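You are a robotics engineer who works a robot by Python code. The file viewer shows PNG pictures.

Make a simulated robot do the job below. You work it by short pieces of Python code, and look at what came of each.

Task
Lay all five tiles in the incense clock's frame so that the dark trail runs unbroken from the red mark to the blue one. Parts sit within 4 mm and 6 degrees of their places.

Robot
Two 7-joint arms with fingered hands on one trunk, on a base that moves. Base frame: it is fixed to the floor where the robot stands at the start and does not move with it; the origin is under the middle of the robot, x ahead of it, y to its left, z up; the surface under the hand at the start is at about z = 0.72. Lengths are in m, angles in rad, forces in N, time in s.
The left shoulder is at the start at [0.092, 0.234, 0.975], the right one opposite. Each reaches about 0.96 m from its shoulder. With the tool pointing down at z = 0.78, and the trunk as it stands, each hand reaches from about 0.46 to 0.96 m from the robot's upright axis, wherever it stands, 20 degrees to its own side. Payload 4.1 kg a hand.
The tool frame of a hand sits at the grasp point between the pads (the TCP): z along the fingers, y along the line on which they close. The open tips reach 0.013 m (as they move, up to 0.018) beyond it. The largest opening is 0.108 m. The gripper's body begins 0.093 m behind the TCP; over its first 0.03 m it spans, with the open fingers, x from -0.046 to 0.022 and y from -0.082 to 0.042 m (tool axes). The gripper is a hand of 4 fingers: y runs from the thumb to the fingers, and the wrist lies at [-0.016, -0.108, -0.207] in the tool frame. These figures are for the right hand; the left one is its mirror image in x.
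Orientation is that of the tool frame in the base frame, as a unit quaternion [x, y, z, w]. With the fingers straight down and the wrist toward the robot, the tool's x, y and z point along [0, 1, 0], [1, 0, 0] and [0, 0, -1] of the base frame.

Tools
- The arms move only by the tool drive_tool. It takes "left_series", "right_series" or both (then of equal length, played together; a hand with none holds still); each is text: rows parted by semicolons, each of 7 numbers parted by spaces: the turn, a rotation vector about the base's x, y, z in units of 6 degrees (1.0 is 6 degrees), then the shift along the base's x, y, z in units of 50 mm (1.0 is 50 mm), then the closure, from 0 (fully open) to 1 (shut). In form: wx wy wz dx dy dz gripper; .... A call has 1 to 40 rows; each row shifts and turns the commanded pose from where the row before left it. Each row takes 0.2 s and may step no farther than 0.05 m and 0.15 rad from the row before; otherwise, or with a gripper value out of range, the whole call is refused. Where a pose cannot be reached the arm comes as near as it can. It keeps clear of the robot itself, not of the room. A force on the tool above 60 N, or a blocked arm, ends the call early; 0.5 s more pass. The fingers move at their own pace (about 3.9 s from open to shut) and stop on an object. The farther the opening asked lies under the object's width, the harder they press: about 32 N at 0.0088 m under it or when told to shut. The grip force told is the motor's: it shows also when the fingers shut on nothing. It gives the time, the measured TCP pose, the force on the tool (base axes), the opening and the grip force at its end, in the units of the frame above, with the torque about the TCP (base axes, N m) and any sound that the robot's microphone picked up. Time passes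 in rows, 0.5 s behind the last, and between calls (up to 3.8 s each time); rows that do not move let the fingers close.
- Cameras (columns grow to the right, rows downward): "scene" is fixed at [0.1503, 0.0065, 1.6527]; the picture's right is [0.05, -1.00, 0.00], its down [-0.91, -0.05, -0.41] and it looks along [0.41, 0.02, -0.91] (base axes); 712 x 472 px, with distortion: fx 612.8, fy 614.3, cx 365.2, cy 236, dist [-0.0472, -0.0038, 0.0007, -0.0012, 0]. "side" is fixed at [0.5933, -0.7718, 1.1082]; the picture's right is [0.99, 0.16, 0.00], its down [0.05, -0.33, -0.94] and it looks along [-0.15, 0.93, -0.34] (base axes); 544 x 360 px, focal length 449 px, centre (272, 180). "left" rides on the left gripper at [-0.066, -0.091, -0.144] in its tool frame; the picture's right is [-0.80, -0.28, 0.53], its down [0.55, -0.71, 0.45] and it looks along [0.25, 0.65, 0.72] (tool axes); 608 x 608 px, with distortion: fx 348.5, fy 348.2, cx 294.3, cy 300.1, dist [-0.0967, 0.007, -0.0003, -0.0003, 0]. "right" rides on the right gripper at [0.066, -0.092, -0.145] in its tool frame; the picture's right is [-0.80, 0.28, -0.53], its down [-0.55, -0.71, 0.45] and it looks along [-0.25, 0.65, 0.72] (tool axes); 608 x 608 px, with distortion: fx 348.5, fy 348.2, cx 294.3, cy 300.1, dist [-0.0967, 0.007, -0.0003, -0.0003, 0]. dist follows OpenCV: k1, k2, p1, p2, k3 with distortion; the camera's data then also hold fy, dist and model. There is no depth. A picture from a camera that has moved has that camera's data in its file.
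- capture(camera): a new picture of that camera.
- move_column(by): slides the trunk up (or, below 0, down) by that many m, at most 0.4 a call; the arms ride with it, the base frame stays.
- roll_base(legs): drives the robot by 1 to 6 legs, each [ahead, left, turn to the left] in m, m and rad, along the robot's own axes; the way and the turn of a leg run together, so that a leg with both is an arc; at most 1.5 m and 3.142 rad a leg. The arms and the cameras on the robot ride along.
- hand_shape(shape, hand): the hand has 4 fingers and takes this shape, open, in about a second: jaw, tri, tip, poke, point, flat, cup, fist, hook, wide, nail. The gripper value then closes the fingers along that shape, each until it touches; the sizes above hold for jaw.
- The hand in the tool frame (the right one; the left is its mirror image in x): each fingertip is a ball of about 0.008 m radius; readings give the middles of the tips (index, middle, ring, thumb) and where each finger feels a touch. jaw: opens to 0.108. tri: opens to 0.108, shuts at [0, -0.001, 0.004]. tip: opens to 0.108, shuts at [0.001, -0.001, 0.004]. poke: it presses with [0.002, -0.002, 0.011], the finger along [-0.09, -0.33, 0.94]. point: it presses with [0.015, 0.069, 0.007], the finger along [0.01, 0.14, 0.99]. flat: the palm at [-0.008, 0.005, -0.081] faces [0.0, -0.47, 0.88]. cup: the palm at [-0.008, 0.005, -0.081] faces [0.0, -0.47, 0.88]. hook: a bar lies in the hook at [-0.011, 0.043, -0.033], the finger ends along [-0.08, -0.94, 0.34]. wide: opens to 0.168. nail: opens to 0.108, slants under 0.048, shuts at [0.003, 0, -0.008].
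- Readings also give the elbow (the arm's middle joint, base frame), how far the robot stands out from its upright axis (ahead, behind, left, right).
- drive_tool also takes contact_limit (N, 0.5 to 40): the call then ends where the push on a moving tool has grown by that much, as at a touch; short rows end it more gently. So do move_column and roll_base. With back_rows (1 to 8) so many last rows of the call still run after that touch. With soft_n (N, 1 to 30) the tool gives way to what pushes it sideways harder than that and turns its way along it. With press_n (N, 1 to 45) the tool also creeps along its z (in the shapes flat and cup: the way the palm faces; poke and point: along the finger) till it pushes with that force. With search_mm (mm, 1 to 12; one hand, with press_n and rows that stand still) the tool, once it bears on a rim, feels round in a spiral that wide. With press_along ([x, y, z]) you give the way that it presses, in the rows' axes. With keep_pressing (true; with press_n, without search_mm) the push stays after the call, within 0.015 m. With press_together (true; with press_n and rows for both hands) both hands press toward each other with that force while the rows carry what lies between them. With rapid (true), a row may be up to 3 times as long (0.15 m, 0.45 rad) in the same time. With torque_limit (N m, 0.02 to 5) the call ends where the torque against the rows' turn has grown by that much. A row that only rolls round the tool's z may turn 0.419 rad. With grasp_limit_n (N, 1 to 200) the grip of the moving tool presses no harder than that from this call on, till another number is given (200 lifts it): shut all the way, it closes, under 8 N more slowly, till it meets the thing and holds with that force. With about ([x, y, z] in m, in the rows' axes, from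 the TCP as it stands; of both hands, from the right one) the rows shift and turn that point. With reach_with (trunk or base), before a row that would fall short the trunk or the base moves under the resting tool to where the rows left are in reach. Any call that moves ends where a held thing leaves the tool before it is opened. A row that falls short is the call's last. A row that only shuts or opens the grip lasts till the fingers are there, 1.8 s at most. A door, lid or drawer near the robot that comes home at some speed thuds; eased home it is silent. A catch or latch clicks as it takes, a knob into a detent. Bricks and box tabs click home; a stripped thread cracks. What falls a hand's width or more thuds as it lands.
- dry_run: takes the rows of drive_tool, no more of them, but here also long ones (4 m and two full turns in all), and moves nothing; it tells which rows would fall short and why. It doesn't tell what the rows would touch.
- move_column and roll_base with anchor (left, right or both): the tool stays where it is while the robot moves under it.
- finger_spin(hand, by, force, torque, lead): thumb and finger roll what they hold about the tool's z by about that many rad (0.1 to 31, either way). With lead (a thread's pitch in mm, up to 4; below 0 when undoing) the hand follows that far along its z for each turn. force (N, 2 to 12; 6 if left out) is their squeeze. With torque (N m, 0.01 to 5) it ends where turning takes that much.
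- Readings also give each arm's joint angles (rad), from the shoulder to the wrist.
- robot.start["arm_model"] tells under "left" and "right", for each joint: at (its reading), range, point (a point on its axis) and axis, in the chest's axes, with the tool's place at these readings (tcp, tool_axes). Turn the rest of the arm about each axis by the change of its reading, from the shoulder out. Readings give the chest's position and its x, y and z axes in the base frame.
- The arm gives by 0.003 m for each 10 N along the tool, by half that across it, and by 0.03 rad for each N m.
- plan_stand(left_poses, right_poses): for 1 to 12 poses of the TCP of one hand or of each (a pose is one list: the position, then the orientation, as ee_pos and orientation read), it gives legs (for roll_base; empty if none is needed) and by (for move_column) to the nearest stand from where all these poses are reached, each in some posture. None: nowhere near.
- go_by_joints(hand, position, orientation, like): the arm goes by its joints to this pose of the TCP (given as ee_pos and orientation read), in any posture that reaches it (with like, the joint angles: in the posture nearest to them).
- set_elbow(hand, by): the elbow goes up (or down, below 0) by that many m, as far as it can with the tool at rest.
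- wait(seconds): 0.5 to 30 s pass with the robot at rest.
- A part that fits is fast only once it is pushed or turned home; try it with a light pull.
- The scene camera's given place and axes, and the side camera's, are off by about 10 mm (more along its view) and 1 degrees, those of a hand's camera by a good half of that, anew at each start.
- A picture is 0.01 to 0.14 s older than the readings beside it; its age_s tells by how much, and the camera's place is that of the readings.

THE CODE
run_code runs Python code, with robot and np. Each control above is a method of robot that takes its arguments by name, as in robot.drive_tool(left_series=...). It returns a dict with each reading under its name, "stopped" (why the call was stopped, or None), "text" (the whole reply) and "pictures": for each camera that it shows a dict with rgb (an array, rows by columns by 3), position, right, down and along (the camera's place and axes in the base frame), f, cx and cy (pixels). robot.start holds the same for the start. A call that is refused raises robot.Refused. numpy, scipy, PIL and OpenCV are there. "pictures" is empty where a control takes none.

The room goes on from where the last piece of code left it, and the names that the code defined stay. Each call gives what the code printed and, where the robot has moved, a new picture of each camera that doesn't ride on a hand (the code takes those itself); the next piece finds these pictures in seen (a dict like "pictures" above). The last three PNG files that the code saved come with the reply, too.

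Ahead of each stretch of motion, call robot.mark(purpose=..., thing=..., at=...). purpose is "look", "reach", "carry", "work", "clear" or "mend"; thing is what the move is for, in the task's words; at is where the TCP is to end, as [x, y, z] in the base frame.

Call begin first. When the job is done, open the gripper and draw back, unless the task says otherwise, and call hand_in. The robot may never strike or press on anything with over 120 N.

Request:
begin()

```text
The code runs in /workdir/runs/start0.
t: 0.0
left_ee_pos: [0.6243, 0.2293, 1.0412]
left_orientation: [0.708, 0.707, 0.0, -0.001]
left_ft_force: [0.3, 0.1, -1.0]
left_ft_torque: [0.02, -0.02, -0.03]
left_finger_gap: 0.1074
left_grip_force: 0.0
left_shape: jaw
left_fingertips: [[-0.0093, 0.0606, 0.0037], [0.0101, 0.0616, 0.004], [0.0281, 0.0621, -0.0004], [0.0071, -0.0609, 0.0018]]
left_joint angles: [1.457, 1.098, -0.646, 1.983, 1.337, -1.841, 1.086]
left_elbow: [0.3744, 0.4828, 1.0439]
right_ee_pos: [0.5533, -0.189, 0.9699]
right_orientation: [0.707, 0.708, 0.0, 0.0]
right_ft_force: [0.7, 0.8, 0.5]
right_ft_torque: [0.0, 0.0, -0.03]
right_finger_gap: 0.1078
right_grip_force: 0.0
right_shape: jaw
right_fingertips: [[0.0088, 0.0615, 0.0046], [-0.0099, 0.0611, 0.004], [-0.028, 0.0609, 0.0004], [-0.0069, -0.0615, 0.0019]]
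right_joint angles: [1.422, 1.133, -0.644, 1.93, -1.822, 1.791, -2.142]
right_elbow: [0.3661, -0.4976, 1.0395]
trunk travel left (down, up): [-0.463, 0.477]
robot x, y, heading: [-0.0019, 0.0017, -0.002]
stands out: [0.706, 0.289, 0.564, 0.577]
chest position: [0.0041, 0.0006, 0.9561]
chest axes: [[1.0, 0.0, -0.0042], [0.0, 1.0, 0.0], [0.0042, 0.0, 1.0]]
at 0 s; pictures: scene, side
```

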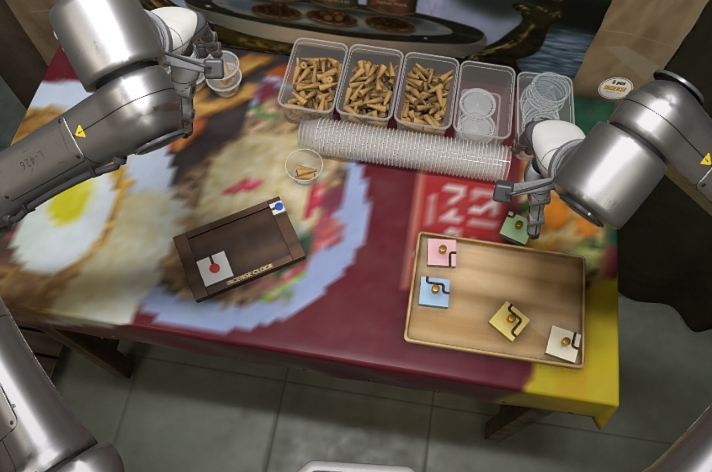

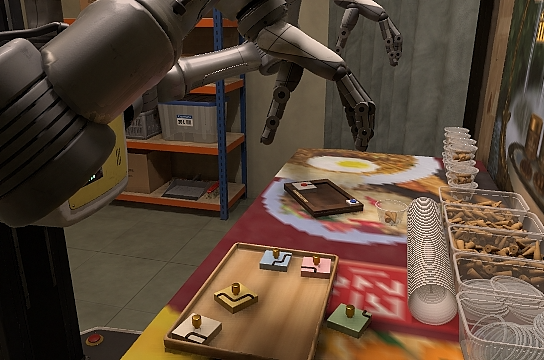

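```python
import cv2, json
from PIL import Image
print(robot.start.keys())
P={}
for c in ['scene','side','left','right']:
    r=robot.capture(camera=c)
    P[c]=r['pictures'][c]
    print(c,{k:v for k,v in P[c].items() if k!='rgb'})
def crop(p,x0,y0,x1,y1,s,name):
    im=Image.fromarray(p['rgb'] if isinstance(p,dict) else p).crop((x0,y0,x1,y1)).resize(((x1-x0)*s,(y1-y0)*s),Image.BICUBIC); im.save(name)
crop(P['scene'],160,180,320,315,7,'a.png')
crop(P['scene'],395,195,600,375,6,'b.png')
Image.fromarray(np.hstack([P['left']['rgb'],P['right']['rgb']])).save('c.png')
```

```text
dict_keys(['stopped', 'text', 't', 'left_ee_pos', 'left_orientation', 'left_ft_force', 'left_ft_torque', 'left_finger_gap', 'left_grip_force', 'left_shape', 'left_fingertips', 'left_joint angles', 'left_elbow', 'right_ee_pos', 'right_orientation', 'right_ft_force', 'right_ft_torque', 'right_finger_gap', 'right_grip_force', 'right_shape', 'right_fingertips', 'right_joint angles', 'right_elbow', 'trunk travel left (down, up)', 'robot x, y, heading', 'stands out', 'chest position', 'chest axes', 'pictures', 'arm_model'])
scene {'position': array([0.1503, 0.0065, 1.6527]), 'right': array([ 0.0518, -0.9987,  0.    ]), 'down': array([-0.9116, -0.0473, -0.4083]), 'along': array([ 0.4078,  0.0212, -0.9128]), 'f': 612.8, 'cx': 365.2, 'cy': 236.0, 'fy': 614.3, 'dist': array([-0.0472, -0.0038,  0.0007, -0.0012,  0.    ]), 'model': 'radial', 'age_s': 0.066}
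side {'position': array([ 0.5933, -0.7718,  1.1082]), 'right': array([0.9865, 0.1638, 0.    ]), 'down': array([ 0.0549, -0.3307, -0.9421]), 'along': array([-0.1543,  0.9294, -0.3352]), 'f': 449.1, 'cx': 272.0, 'cy': 180.0, 'age_s': 0.098}
left {'position': array([0.5317, 0.1644, 1.1861]), 'right': array([-0.2839, -0.7982, -0.5314]), 'down': array([-0.7064,  0.5489, -0.4468]), 'along': array([ 0.6483,  0.2486, -0.7197]), 'f': 348.5, 'cx': 294.3, 'cy': 300.1, 'fy': 348.2, 'dist': array([-0.0967,  0.007 , -0.0003, -0.0003,  0.    ]), 'model': 'radial', 'age_s': 0.032}
right {'position': array([ 0.4637, -0.1239,  1.1158]), 'right': array([ 0.2829, -0.7977,  0.5326]), 'down': array([-0.7055, -0.5492, -0.4477]), 'along': array([ 0.6497, -0.2491, -0.7182]), 'f': 348.5, 'cx': 294.3, 'cy': 300.1, 'fy': 348.2, 'dist': array([-0.0967,  0.007 , -0.0003, -0.0003,  0.    ]), 'model': 'radial', 'age_s': 0.031}
at 0 s; pictures: a.png, b.png, c.png
```

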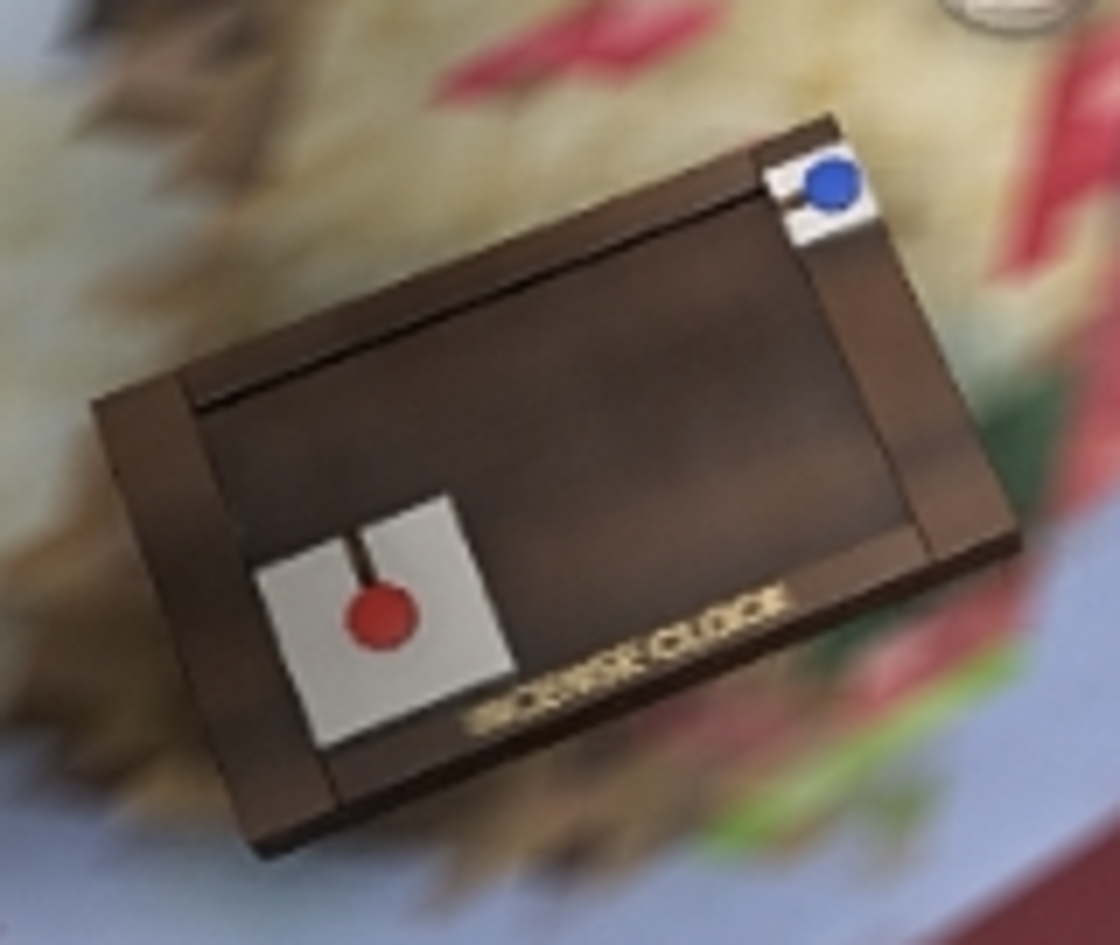

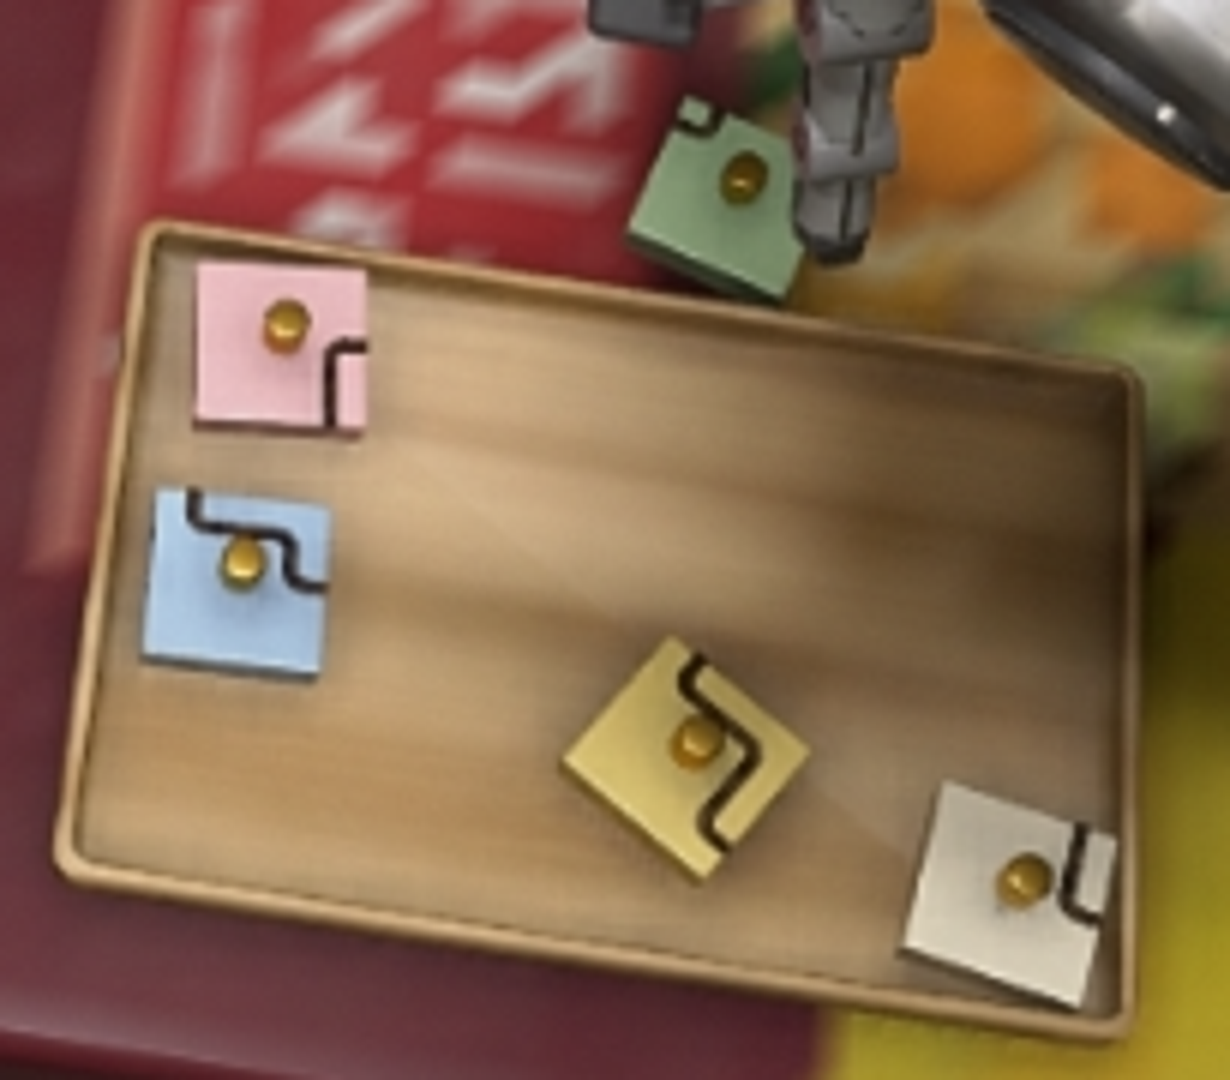

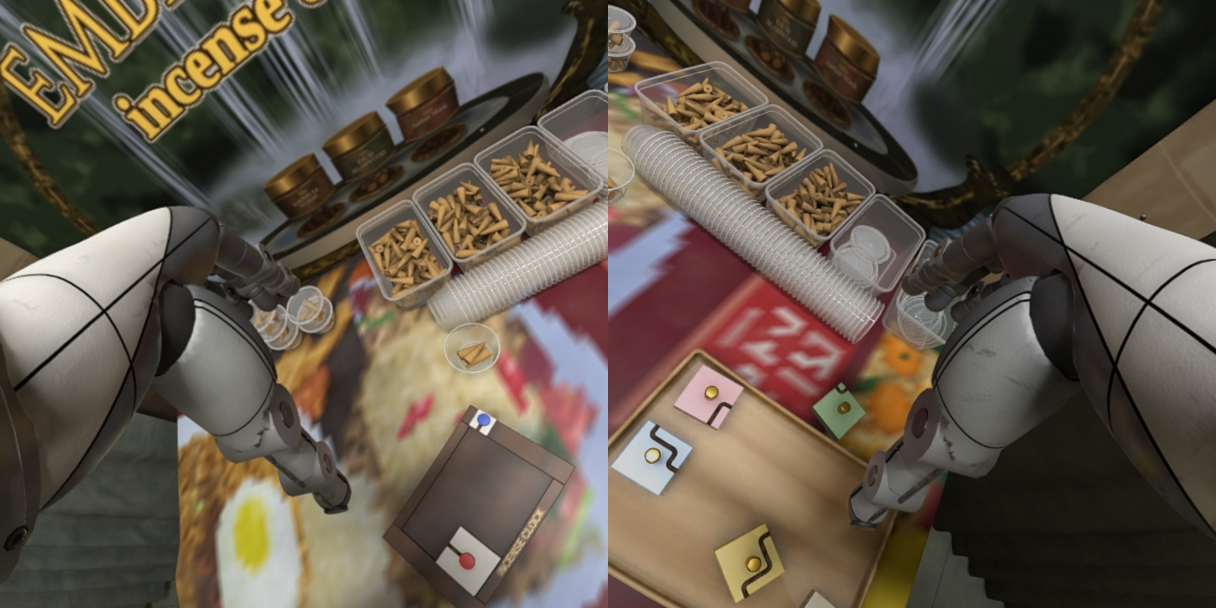

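```python
from scipy.spatial.transform import Rotation as Rot
from scipy.optimize import least_squares
def camR(p):
    R=np.array([p['right'],p['down'],p['along']],float)
    U,_,Vt=np.linalg.svd(R); return U@Vt
def camK(p): return np.array([[p['f'],0,p['cx']],[0,p.get('fy',p['f']),p['cy']],[0,0,1.]])
def camD(p): return np.array(p.get('dist',np.zeros(5)),float)
def proj(p,X):
    X=np.atleast_2d(np.array(X,float))
    c=(X-p['position'])@camR(p).T
    x=c[:,0]/c[:,2]; y=c[:,1]/c[:,2]
    k1,k2,p1,p2,k3=camD(p); r2=x*x+y*y
    f=1+k1*r2+k2*r2**2+k3*r2**3
    xd=x*f+2*p1*x*y+p2*(r2+2*x*x); yd=y*f+p1*(r2+2*y*y)+2*p2*x*y
    K=camK(p)
    return np.c_[K[0,0]*xd+K[0,2],K[1,1]*yd+K[1,2]]
def ray(p,uv):
    uv=np.atleast_2d(np.array(uv,float))
    n=cv2.undistortPointsIter(uv.reshape(-1,1,2),camK(p),camD(p),None,None,(3,100,1e-10)).reshape(-1,2)
    d=np.c_[n,np.ones(len(n))]@camR(p)
    return d/np.linalg.norm(d,axis=1)[:,None]
def onz(p,uv,z):
    d=ray(p,uv); t=(z-p['position'][2])/d[:,2]
    return p['position']+d*t[:,None]
def tri(obs):
    A=np.zeros((3,3));b=np.zeros(3)
    for p,uv in obs:
        d=ray(p,uv)[0];M=np.eye(3)-np.outer(d,d);A+=M;b+=M@p['position']
    X=np.linalg.solve(A,b)
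    return X,[np.round(proj(p,X)[0]-uv,1) for p,uv in obs]
def ortho(p,c,half,z,res=0.00025,ang=0):
    n=int(round(2*half/res))
    j,i=np.meshgrid(np.arange(n),np.arange(n))
    a=half-(i+.5)*res; b=half-(j+.5)*res
    X=np.c_[(c[0]+a*np.cos(ang)-b*np.sin(ang)).ravel(),(c[1]+a*np.sin(ang)+b*np.cos(ang)).ravel(),np.full(n*n,z)]
    uv=proj(p,X).astype(np.float32)
    return cv2.remap(p['rgb'],uv[:,0].reshape(n,n),uv[:,1].reshape(n,n),cv2.INTER_CUBIC)
crop(P['right'],0,340,280,608,4,'a.png')
crop(P['left'],370,390,590,608,5,'b.png')
crop(P['side'],150,160,400,360,5,'c.png')
print(tri([(P['scene'],(160+381/7,180+615/7)),(P['left'],(467,561))]))
print(tri([(P['scene'],(160+831/7,180+184/7)),(P['left'],(484,420))]))
print(tri([(P['scene'],(395+287/6,195+320/6)),(P['right'],(104,393)),(P['side'],(316,258))]))
print(tri([(P['scene'],(395+700/6,195+737/6)),(P['right'],(146,565)),(P['side'],(236,284))]))
```

```text
(array([0.50020524, 0.26372961, 0.71550372]), [array([ 5.3, -0.3]), array([-6.3,  4.7])])
(array([0.61670452, 0.16926141, 0.72700592]), [array([ 4.9, -2.7]), array([-3.6,  7.3])])
(array([ 0.55598268, -0.10308045,  0.72988446]), [array([ 1.8, -4.9]), array([-7.3,  3.9]), array([-0.7,  1.3])])
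(array([ 0.44154452, -0.21193595,  0.73591111]), [array([ 3.2, -5.1]), array([-9.2,  1. ]), array([-3. ,  1.6])])
at 0 s; pictures: a.png, b.png, c.png
```

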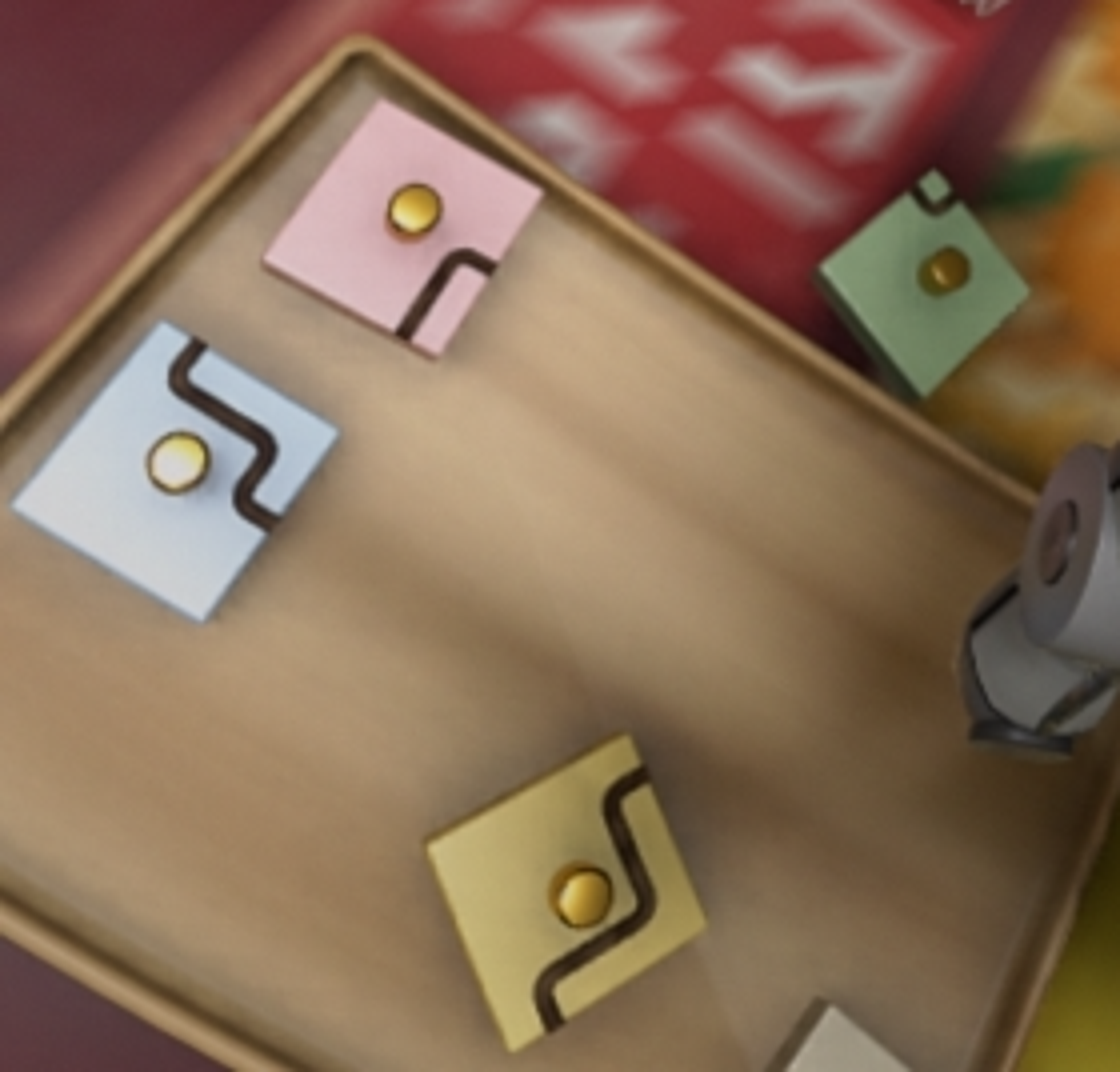

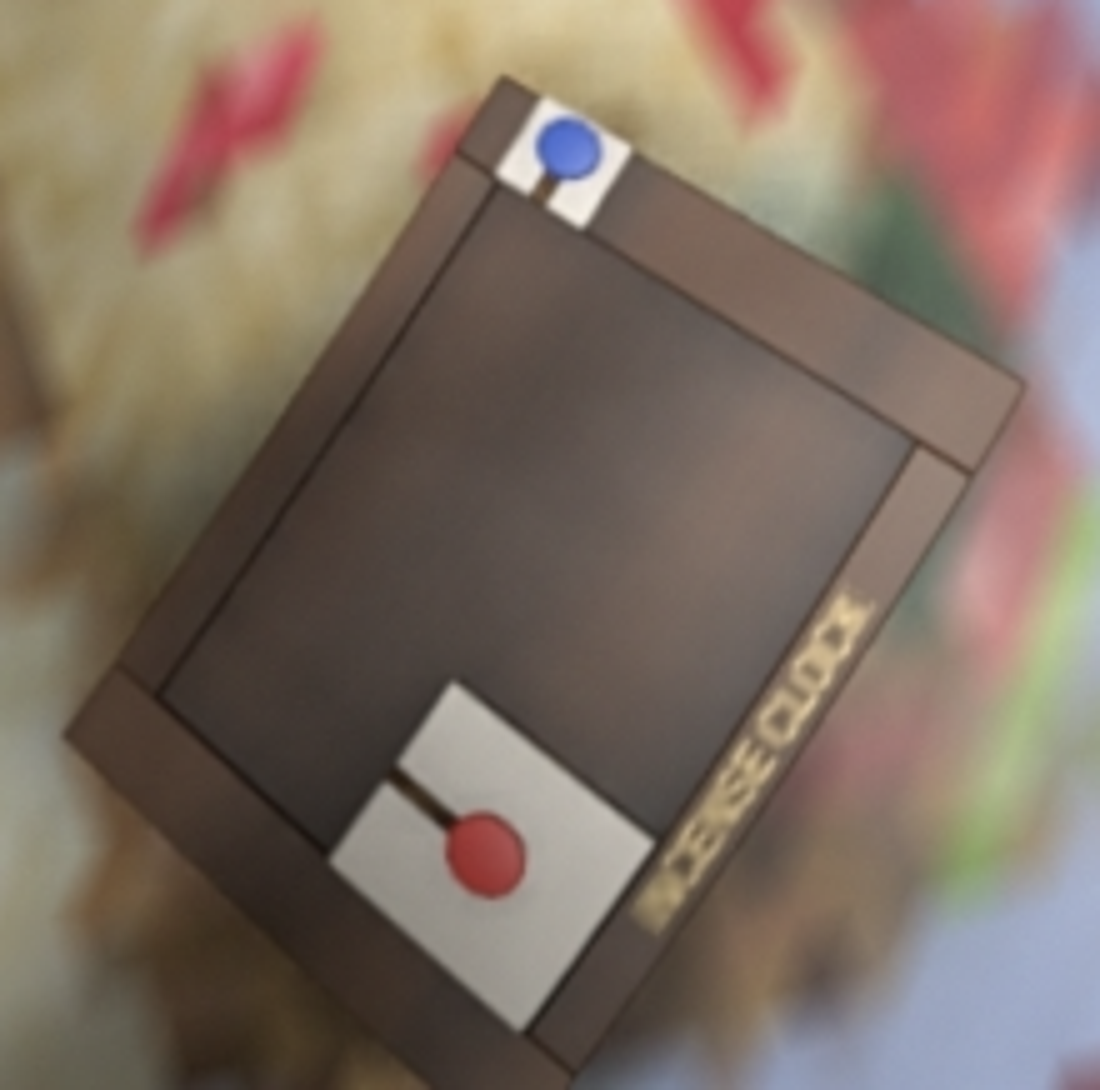

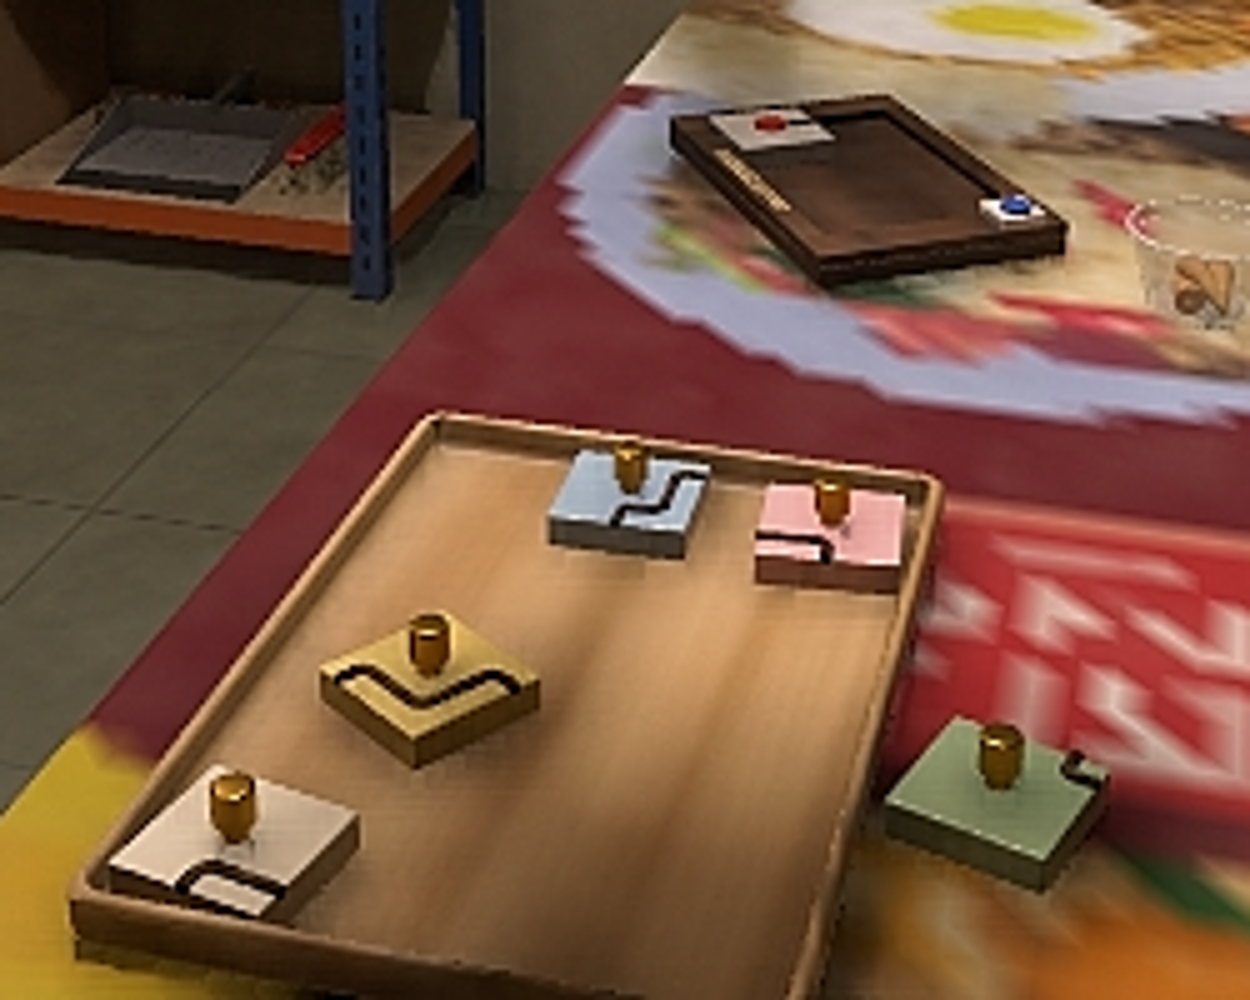

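```python
def cp(x0,y0,s): return lambda X,Y:(x0+(X+.5)/s-.5,y0+(Y+.5)/s-.5)
S0=robot.start
def pose(r,h='right'): return np.array(r[h+'_ee_pos'],float),Rot.from_quat(r[h+'_orientation']).as_matrix()
views={c+'0':dict(cam=c,p=P[c]) for c in P}
clicks=[]
def add(v,f,d):
    for k,L in d.items():
        for i,q in enumerate(L):
            if q is not None: clicks.append((v,k,i,np.array(f(*q))))
add('scene0',cp(395,195,6),dict(pink=[(364,428),(367,270),(197,264),(195,420)],blue=[(331,507),(157,488),(143,654),(320,674)],yellow=[(810,750),(673,637),(563,759),(702,878)],white=[(1117,835),(945,781),(902,946),(1081,1004)],green=[(688,95),(627,229),(785,289),None]))
add('right0',cp(0,340,4),dict(pink=[(436,355),(543,193),(381,99),(264,260)],blue=[(340,432),(163,320),(11,505),(203,622)],yellow=[(706,923),(627,736),(427,848),(512,1052)],green=[(935,169),(819,271),(923,397),(1030,290)],white=[None,(830,1006)]))
add('side0',cp(150,160,5),dict(pink=[(755,557),(900,566),(906,489),(768,482)],blue=[(686,529),(711,463),(578,451),(548,517)],yellow=[(415,737),(540,680),None,(320,677)],white=[(265,918),(359,813),(217,765),(108,863)],green=[(1110,768),(958,716),(885,803),(1043,860)],
   start=[(836,140),(797,107),(708,114),(742,149)],outer=[(1068,226),(888,95),(670,117),(823,263)]))
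add('scene0',cp(160,180,7),dict(start=[(447,494),(254,572),(322,749),(516,668)],outer=[(832,113),(92,404),(258,845),(1020,530)],inner=[None,None,None,(915,522)]))
add('left0',cp(370,390,5),dict(start=[(454,681),(329,860),(522,1031),(654,844)],outer=[(503,74),(65,736),None,(1026,383)],inner=[(497,183),(160,697),(525,1035),(917,443)]))
names=['white','green','blue','pink','yellow']
par={};prior={}
def setp(k,v,s): par[k]=np.atleast_1d(np.array(v,float)); prior[k]=(par[k].copy(),np.atleast_1d(np.array(s,float))*np.ones(len(par[k])))
for c in P:
    k=1 if c in('scene','side') else .55
    setp('cam_'+c,np.zeros(6),np.array([.006,.006,.012,.011,.011,.011])*k)
for n in names:
    q=np.array([c[3] for c in clicks if c[0]=='scene0' and c[1]==n]);X=onz(P['scene'],q,.735)
    c=(X[0]+X[2])/2;d=X[0]-X[2]
    setp(n,[c[0],c[1],np.arctan2(d[1],d[0])-np.pi/4],[1,1,10])
setp('ts',.045,.01);setp('ztray',.735,.02);setp('zgreen',.73,.02)
setp('frame',[.55,.21,np.radians(-65)],[1,1,10]);setp('zf',.735,.02);setp('dzs',0,.002)
setp('outer',[.18,.12],.05);setp('inner',[.14,.093],.05);setp('start',[-.046,-.023,.045],.02)
SQ=np.array([[1,1],[-1,1],[-1,-1],[1,-1]])*.5
def R2(a): return np.array([[np.cos(a),-np.sin(a)],[np.sin(a),np.cos(a)]])
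def quad(k,par):
    if k in('outer','inner','start'):
        f=par['frame']
        L=SQ*par[k] if k!='start' else SQ*par[k][2]+par[k][:2]
        return np.c_[L@R2(f[2]).T+f[:2],np.full(4,par['zf'][0]+(par['dzs'][0] if k=='start' else 0))]
    t=par[k]; z=par['zgreen' if k=='green' else 'ztray' if k in names else 'zlaid'][0]
    return np.c_[(SQ*par['ts'])@R2(t[2]).T+t[:2],np.full(4,z)]
def fix(p,cam,par_=None):
    d=(par_ or par)['cam_'+cam];R=camR(p)
    q=dict(p);q['position']=p['position']+d[:3]@R
    R=Rot.from_rotvec(d[3:]).as_matrix().T@R
    q['right'],q['down'],q['along']=R
    return q
def solve(resf,keys=None,loss='soft_l1'):
    keys=keys or list(par);n=np.cumsum([0]+[len(par[k]) for k in keys])
    def un(x):
        q=dict(par);q.update({k:x[n[i]:n[i+1]] for i,k in enumerate(keys)});return q
    def f(x):
        q=un(x);r=resf(q)
        r=np.sign(r)*np.sqrt(2*(np.sqrt(1+r*r)-1))
        return np.concatenate([r]+[(q[k]-prior[k][0])/prior[k][1] for k in keys])
    s=least_squares(f,np.concatenate([par[k] for k in keys]),x_scale=.001,diff_step=None)
    par.update({k:v.copy() for k,v in un(s.x).items()})
    sd=np.sqrt(np.diag(np.linalg.inv(s.jac.T@s.jac)))
    return {k:sd[n[i]:n[i+1]] for i,k in enumerate(keys)}
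def rclick(q):
    C={v:fix(views[v]['p'],views[v]['cam'],q) for v in set(c[0] for c in clicks)}
    return np.concatenate([(proj(C[v],quad(k,q)[i])[0]-uv)/.4 for v,k,i,uv in clicks])
sd=solve(rclick)
np.set_printoptions(precision=4,suppress=True,linewidth=160)
for k in par: print(k,par[k],sd[k])
print(np.std(rclick(par))*.4)
print(json.dumps(S0['arm_model']['right'],default=lambda a:np.array(a).tolist()))
f=par['frame']
a=ortho(fix(P['left'],'left'),f[:2],.11,par['zf'][0],ang=f[2]+np.pi/2)
Image.fromarray(a).save('a.png')
Image.fromarray(np.hstack([ortho(fix(P[c],c),par[n][:2],.03,quad(n,par)[0,2],ang=par[n][2]+np.pi) for n,c in zip(names,['scene']+['right']*4)])).save('b.png')
```

```text
cam_scene [ 0.0027 -0.0057  0.003   0.0094  0.0086 -0.01  ] [0.0044 0.0043 0.0064 0.0044 0.0044 0.0034]
cam_side [-0.0039 -0.0028  0.0048  0.0054  0.006  -0.0055] [0.0039 0.004  0.007  0.0026 0.0037 0.0037]
cam_left [-0.0024 -0.0005 -0.0023 -0.0003 -0.0045  0.0026] [0.0029 0.0026 0.0038 0.0051 0.005  0.0044]
cam_right [-0.0009  0.0027  0.0068 -0.0004 -0.0032 -0.0011] [0.0026 0.0025 0.0035 0.0044 0.0046 0.0042]
white [ 0.4163 -0.2984 -1.8569] [0.0031 0.0036 0.0086]
green [ 0.613  -0.2361 -0.3986] [0.0033 0.0033 0.0078]
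blue [ 0.4893 -0.0976 -1.6309] [0.003  0.0027 0.0059]
pink [ 0.558  -0.1086 -3.1425] [0.0032 0.0027 0.0065]
yellow [ 0.4478 -0.2157 -2.2551] [0.003  0.0031 0.0061]
ts [0.046] [0.0004]
ztray [0.7333] [0.0046]
zgreen [0.7295] [0.0047]
frame [ 0.5475  0.2231 -1.0821] [0.0035 0.0036 0.004 ]
zf [0.733] [0.0049]
dzs [0.0061] [0.0007]
outer [0.1868 0.1194] [0.0018 0.0012]
inner [0.1432 0.0963] [0.0015 0.001 ]
start [-0.0479 -0.0237  0.0467] [0.0005 0.0004 0.0005]
0.3706777951108797
{"at": [1.42157, 1.13237, -0.64403, 1.93033, -1.82195, 1.79123, -2.14204], "range": [[-1.15192, 2.96706], [-0.40143, 2.56563], [-2.56563, 2.56563], [0.03491, 2.51327], [-2.86234, 2.86234], [-2.00713, 2.00713], [-3.00197, 3.00197]], "point": [[0.066, -0.1657, 0.0006], [0.0874, -0.2338, 0.0184], [0.1638, -0.3183, 0.0328], [0.3596, -0.4967, 0.0847], [0.4156, -0.425, 0.147], [0.4362, -0.2055, 0.2246], [0.4697, -0.2055, 0.181]], "axis": [[-0.0012, -0.9553, 0.2955], [-0.1447, -0.2922, -0.9453], [0.6651, -0.7361, 0.1258], [-0.499, -0.3128, 0.8082], [0.286, 0.8209, 0.4943], [-0.6684, 0.5405, -0.5109], [0.6075, 0.0004, -0.7943]], "slides": [false, false, false, false, false, false, false], "tcp": [0.5459, -0.1892, 0.0185], "tool_axes": [[-0.0004, 1.0, 0.0002], [1.0, 0.0004, 0.0071], [0.0071, 0.0002, -1.0]]}
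at 0 s; pictures: a.png, b.png
```

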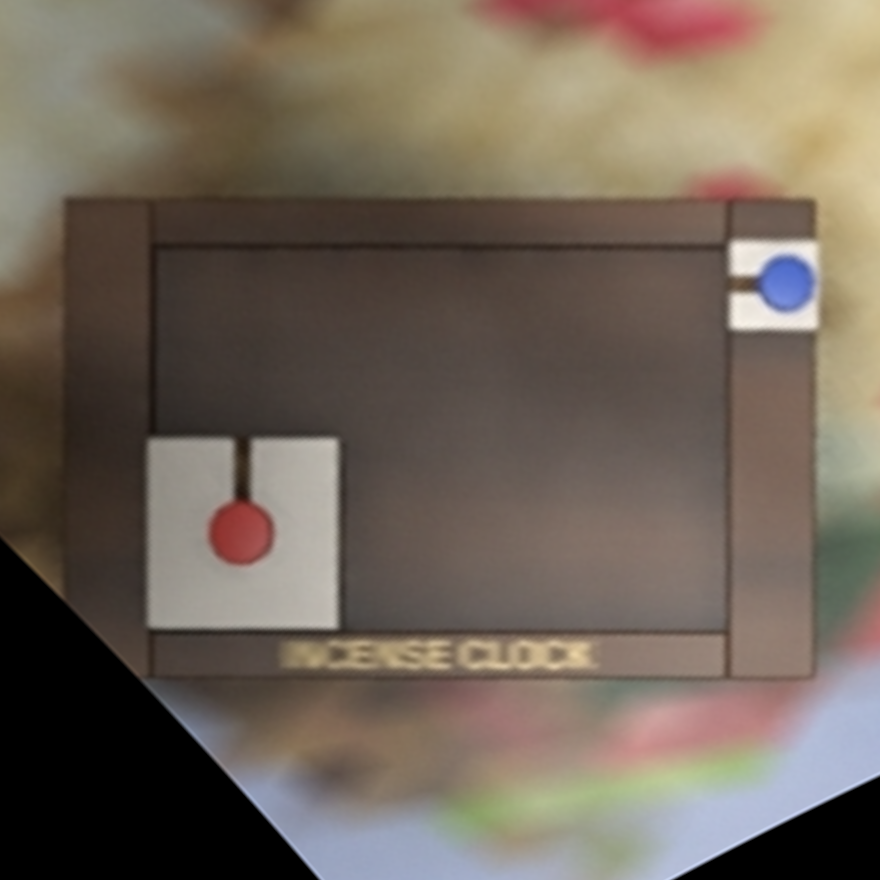

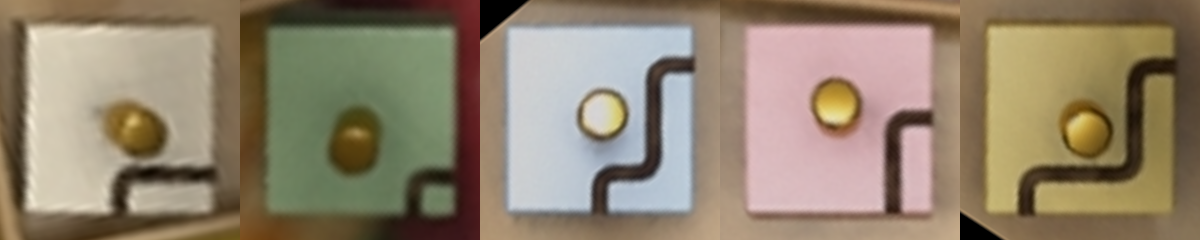

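```python
R0=np.array([[0,1,0],[1,0,0],[0,0,-1.]]).T
def Rz(a): return Rot.from_rotvec([0,0,a]).as_matrix()
def Rt(deg): return Rz(np.radians(deg))@R0
cells=dict(white=(-1,.5,-90),green=(0,.5,180),blue=(0,-.5,0),pink=(1,-.5,90),yellow=(1,.5,-90))
def cell(n,pitch=.0475):
    f=par['frame'];i,j,a=cells[n]
    return np.r_[f[:2]+R2(f[2])@np.array([i,j])*pitch,f[2]+np.radians(a)]
def wrap(a): return (a+np.pi)%(2*np.pi)-np.pi
for n in names: print(n,cell(n),np.degrees(wrap(cell(n)[2]-par[n][2])))
sp=fix(P['side'],'side')
for n in['white','green','yellow']:
    for h in(0,.014,.016,.018):
        print(n,h,(proj(sp,[*par[n][:2],quad(n,par)[0,2]+h])[0]-[150,160]+.5)*5,end=';')
    print()
for h in (.008,.01,.012): print(h,(proj(sp,quad('green',par)[3]-[0,0,h])[0]-[150,160]+.5)*5)
AM=S0['arm_model']['right'];CP=np.array(S0['chest position']);CA=np.array(S0['chest axes']).T
def fk(q,AM=AM,pts=False):
    R=np.eye(3);t=np.zeros(3);L=[]
    for i in range(7):
        a=np.array(AM['axis'][i]);p=np.array(AM['point'][i])
        L.append(CP+CA@(R@p+t))
        Ri=cv2.Rodrigues(a/np.linalg.norm(a)*(q[i]-AM['at'][i]))[0]
        t=t+R@(p-Ri@p);R=R@Ri
    o=CP+CA@(R@np.array(AM['tcp'])+t),CA@R@np.array(AM['tool_axes']).T
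    return (*o,L) if pts else o
def rows_of(poses,p,R):
    out=[]
    for q,Q,g in poses:
        w=Rot.from_matrix(Q@R.T).as_rotvec()/np.radians(6);d=(np.array(q)-p)/.05
        out.append(' '.join('%.5f'%v for v in[*w,*d,g]));p,R=np.array(q),Q
    return '; '.join(out)
p0,Q0=pose(S0)
def tryway(W):
    L=[];pp=p0;yy=0
    for q,y in W:
        n=int(abs(y-yy)//100)+1
        for k in range(1,n+1): L.append((pp+(np.array(q)-pp)*k/n,Rt(yy+(y-yy)*k/n),.5))
        pp=np.array(q);yy=y
    return robot.dry_run(right_series=rows_of(L,p0,Q0))['text']
for y in(-150,-120,-90,-60,60,90,120,150):
    print('pink',y,tryway([([.558,-.109,.8],y),([.558,-.109,.748],y)]))
for y in(-90,-60,-30,0,60,90,120,150,180):
    print('frame',y,tryway([([.55,-.05,.8],y/2),([.55,.17,.8],y),([.55,.17,.752],y)]))
```

```text
white [ 0.5461  0.2762 -2.6529] -45.60635640134626
green [0.5684 0.2342 2.0595] 140.83603315121192
blue [ 0.5265  0.2119 -1.0821] 31.441361278015915
pink [0.5488 0.17   0.4887] -151.94906197897578
yellow [ 0.5907  0.1923 -2.6529] -22.792797566884534
white 0 [238.2969 838.9569];white 0.014 [235.7147 793.8099];white 0.016 [235.3424 787.3018];white 0.018 [234.9693 780.7788];
green 0 [999.8323 785.0997];green 0.014 [1003.1274  741.7635];green 0.016 [1003.6022  735.5192];green 0.018 [1004.078   729.2613];
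yellow 0 [430.5397 672.9337];yellow 0.014 [429.6009 631.6092];yellow 0.016 [429.4657 625.658 ];yellow 0.018 [429.3303 619.6948];
0.008 [1045.3447  885.5542]
0.01 [1044.8055  891.8635]
0.012 [1044.2675  898.1587]
pink -150 every row is in reach
right fingertips at the last pose, as now bent (base frame): [[0.509, -0.148, 0.744], [0.499, -0.132, 0.744], [0.49, -0.116, 0.748], [0.607, -0.073, 0.746]]
pink -120 every row is in reach
right fingertips at the last pose, as now bent (base frame): [[0.535, -0.167, 0.744], [0.518, -0.158, 0.744], [0.503, -0.149, 0.748], [0.582, -0.053, 0.746]]
pink -90 every row is in reach
right fingertips at the last pose, as now bent (base frame): [[0.567, -0.17, 0.744], [0.548, -0.171, 0.744], [0.53, -0.171, 0.748], [0.551, -0.048, 0.746]]
pink -60 every row is in reach
right fingertips at the last pose, as now bent (base frame): [[0.596, -0.158, 0.744], [0.58, -0.168, 0.744], [0.564, -0.177, 0.748], [0.521, -0.06, 0.746]]
pink 60 right hand would fall short: row 1, 2 (row 1: joint 7 at its end (1 is at the shoulder); short by 0.025 m and 0.14 rad; another posture of the arm reaches the last pose; with reach_with the robot looks for a place from which the rows are in reach)
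right fingertips at the last pose, as now bent (base frame): [[0.58, -0.052, 0.744], [0.597, -0.061, 0.744], [0.613, -0.07, 0.748], [0.533, -0.166, 0.746]]
pink 90 right hand would fall short: row 1, 2 (row 1: joint 7 at its end (1 is at the shoulder); short by 0.085 m and 0.716 rad; another posture of the arm reaches the last pose; with reach_with the robot looks for a place from which the rows are in reach)
right fingertips at the last pose, as now bent (base frame): [[0.549, -0.048, 0.744], [0.568, -0.047, 0.744], [0.586, -0.047, 0.748], [0.565, -0.17, 0.746]]
pink 120 right hand would fall short: row 1, 2, 3 (row 1: joint 7 at its end (1 is at the shoulder); short by 0.019 m and 0.227 rad; another posture of the arm reaches the last pose; with reach_with the robot looks for a place from which the rows are in reach)
right fingertips at the last pose, as now bent (base frame): [[0.52, -0.061, 0.744], [0.536, -0.051, 0.744], [0.551, -0.042, 0.748], [0.594, -0.159, 0.746]]
pink 150 right hand would fall short: row 1, 2, 3 (row 1: joint 7 at its end (1 is at the shoulder); short by 0.035 m and 0.489 rad; another posture of the arm reaches the last pose; with reach_with the robot looks for a place from which the rows are in reach)
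right fingertips at the last pose, as now bent (base frame): [[0.5, -0.086, 0.744], [0.509, -0.07, 0.744], [0.518, -0.054, 0.748], [0.614, -0.134, 0.746]]
frame -90 right hand would fall short: row 2, 3 (row 2: the arm would meet the other arm; short by 0.071 m and 0.262 rad; no clear posture reaches the last pose from here; it does with the base 0.1 m ahead and 0.0 to the left; it does with the tool turned by [0.262, 0.0, 0.0] rad about the base axes; with reach_with the robot looks for a place from which the rows are in reach)
right fingertips at the last pose, as now bent (base frame): [[0.559, 0.109, 0.748], [0.54, 0.108, 0.748], [0.522, 0.108, 0.752], [0.543, 0.231, 0.75]]
frame -60 right hand would fall short: row 2, 3 (row 2: the arm would meet the other arm; short by 0.037 m and 0.087 rad; another posture of the arm reaches the last pose; with reach_with the robot looks for a place from which the rows are in reach)
right fingertips at the last pose, as now bent (base frame): [[0.588, 0.121, 0.748], [0.572, 0.111, 0.748], [0.556, 0.102, 0.752], [0.513, 0.219, 0.75]]
frame -30 every row is in reach
right fingertips at the last pose, as now bent (base frame): [[0.607, 0.147, 0.748], [0.598, 0.13, 0.748], [0.589, 0.114, 0.752], [0.493, 0.194, 0.75]]
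frame 0 every row is in reach
right fingertips at the last pose, as now bent (base frame): [[0.611, 0.179, 0.748], [0.612, 0.16, 0.748], [0.612, 0.142, 0.752], [0.489, 0.163, 0.75]]
frame 60 every row is in reach
right fingertips at the last pose, as now bent (base frame): [[0.572, 0.227, 0.748], [0.589, 0.218, 0.748], [0.605, 0.209, 0.752], [0.525, 0.113, 0.75]]
frame 90 right hand would fall short: row 2, 3 (row 2: joint 7 at its end (1 is at the shoulder); short by 0.12 m and 0.419 rad; another posture of the arm reaches the last pose; with reach_with the robot looks for a place from which the rows are in reach)
right fingertips at the last pose, as now bent (base frame): [[0.541, 0.231, 0.748], [0.56, 0.232, 0.748], [0.578, 0.232, 0.752], [0.557, 0.109, 0.75]]
frame 120 right hand would fall short: row 1, 2, 3 (row 1: joint 7 at its end (1 is at the shoulder); short by 0.007 m and 0.035 rad; another posture of the arm reaches the last pose; with reach_with the robot looks for a place from which the rows are in reach)
right fingertips at the last pose, as now bent (base frame): [[0.511, 0.218, 0.748], [0.527, 0.228, 0.748], [0.543, 0.237, 0.752], [0.586, 0.12, 0.75]]
frame 150 right hand would fall short: row 1, 2, 3 (row 1: joint 7 at its end (1 is at the shoulder); short by 0.057 m and 0.349 rad; another posture of the arm reaches the last pose; with reach_with the robot looks for a place from which the rows are in reach)
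right fingertips at the last pose, as now bent (base frame): [[0.492, 0.193, 0.748], [0.501, 0.209, 0.748], [0.51, 0.225, 0.752], [0.606, 0.145, 0.75]]
frame 180 right hand would fall short: row 1, 2, 3 (row 1: joint 7 at its end (1 is at the shoulder); short by 0.089 m and 0.646 rad; another posture of the arm reaches the last pose; with reach_with the robot looks for a place from which the rows are in reach)
right fingertips at the last pose, as now bent (base frame): [[0.489, 0.161, 0.748], [0.488, 0.18, 0.748], [0.488, 0.198, 0.752], [0.611, 0.177, 0.75]]
at 0 s; pictures: scene, side
```

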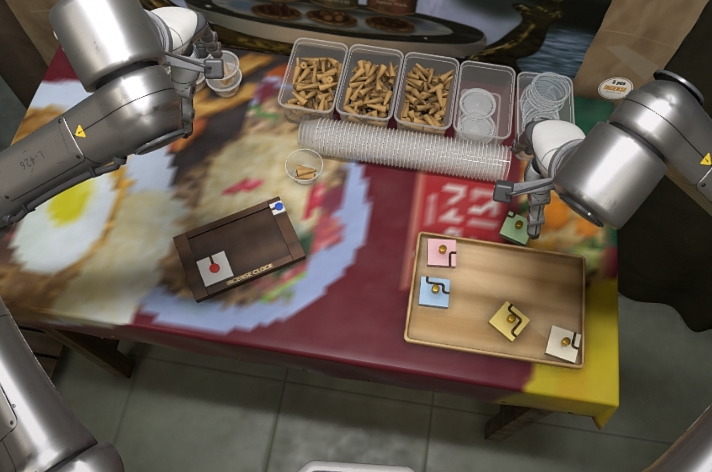

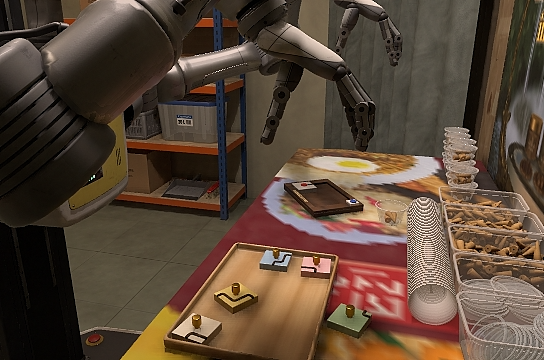

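```python
dl={n:np.degrees(wrap(cell(n)[2]-par[n][2])) for n in names};dl['pink']+=360
for n,ys in dict(white=[15,25,35,45],green=[-120,-100,-85],blue=[0,20],pink=[-160,-150,-142],yellow=[20,30,40]).items():
    for y in ys:
        a=par[n][:2];b=cell(n)[:2]
        print(n,y,round(y+dl[n]),tryway([([*a,.8],y),([*a,.748],y),([*a,.8],y),([*b,.8],y+dl[n]),([*b,.752],y+dl[n])]).split('\n')[0])
```

```text
white 15 -31 right hand would fall short: row 4, 5 (row 4: the arm would meet the robot's body; short by 0.025 m and 0.035 rad; no clear posture reaches the last pose from here; it does with the base 0.071 m ahead and 0.071 to the left; it does with the tool turned by [0.14, 0.227, 0.0] rad about the base axes; with reach_with the robot looks for a place from which the rows are in reach)
white 25 -21 right hand would fall short: row 4 (row 4: the arm would meet the robot's body; short by 0.012 m and 0.017 rad; another posture of the arm reaches the last pose; with reach_with the robot looks for a place from which the rows are in reach)
white 35 -11 every row is in reach
white 45 -1 right hand would fall short: row 1, 2, 3 (row 1: joint 7 at its end (1 is at the shoulder); short by 0.029 m and 0.122 rad; another posture of the arm reaches the last pose; with reach_with the robot looks for a place from which the rows are in reach)
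green -120 21 every row is in reach
green -100 41 every row is in reach
green -85 56 every row is in reach
blue 0 31 every row is in reach
blue 20 51 every row is in reach
pink -160 48 every row is in reach
pink -150 58 every row is in reach
pink -142 66 every row is in reach
yellow 20 -3 every row is in reach
yellow 30 7 every row is in reach
yellow 40 17 every row is in reach
at 0 s; pictures: scene, side
```

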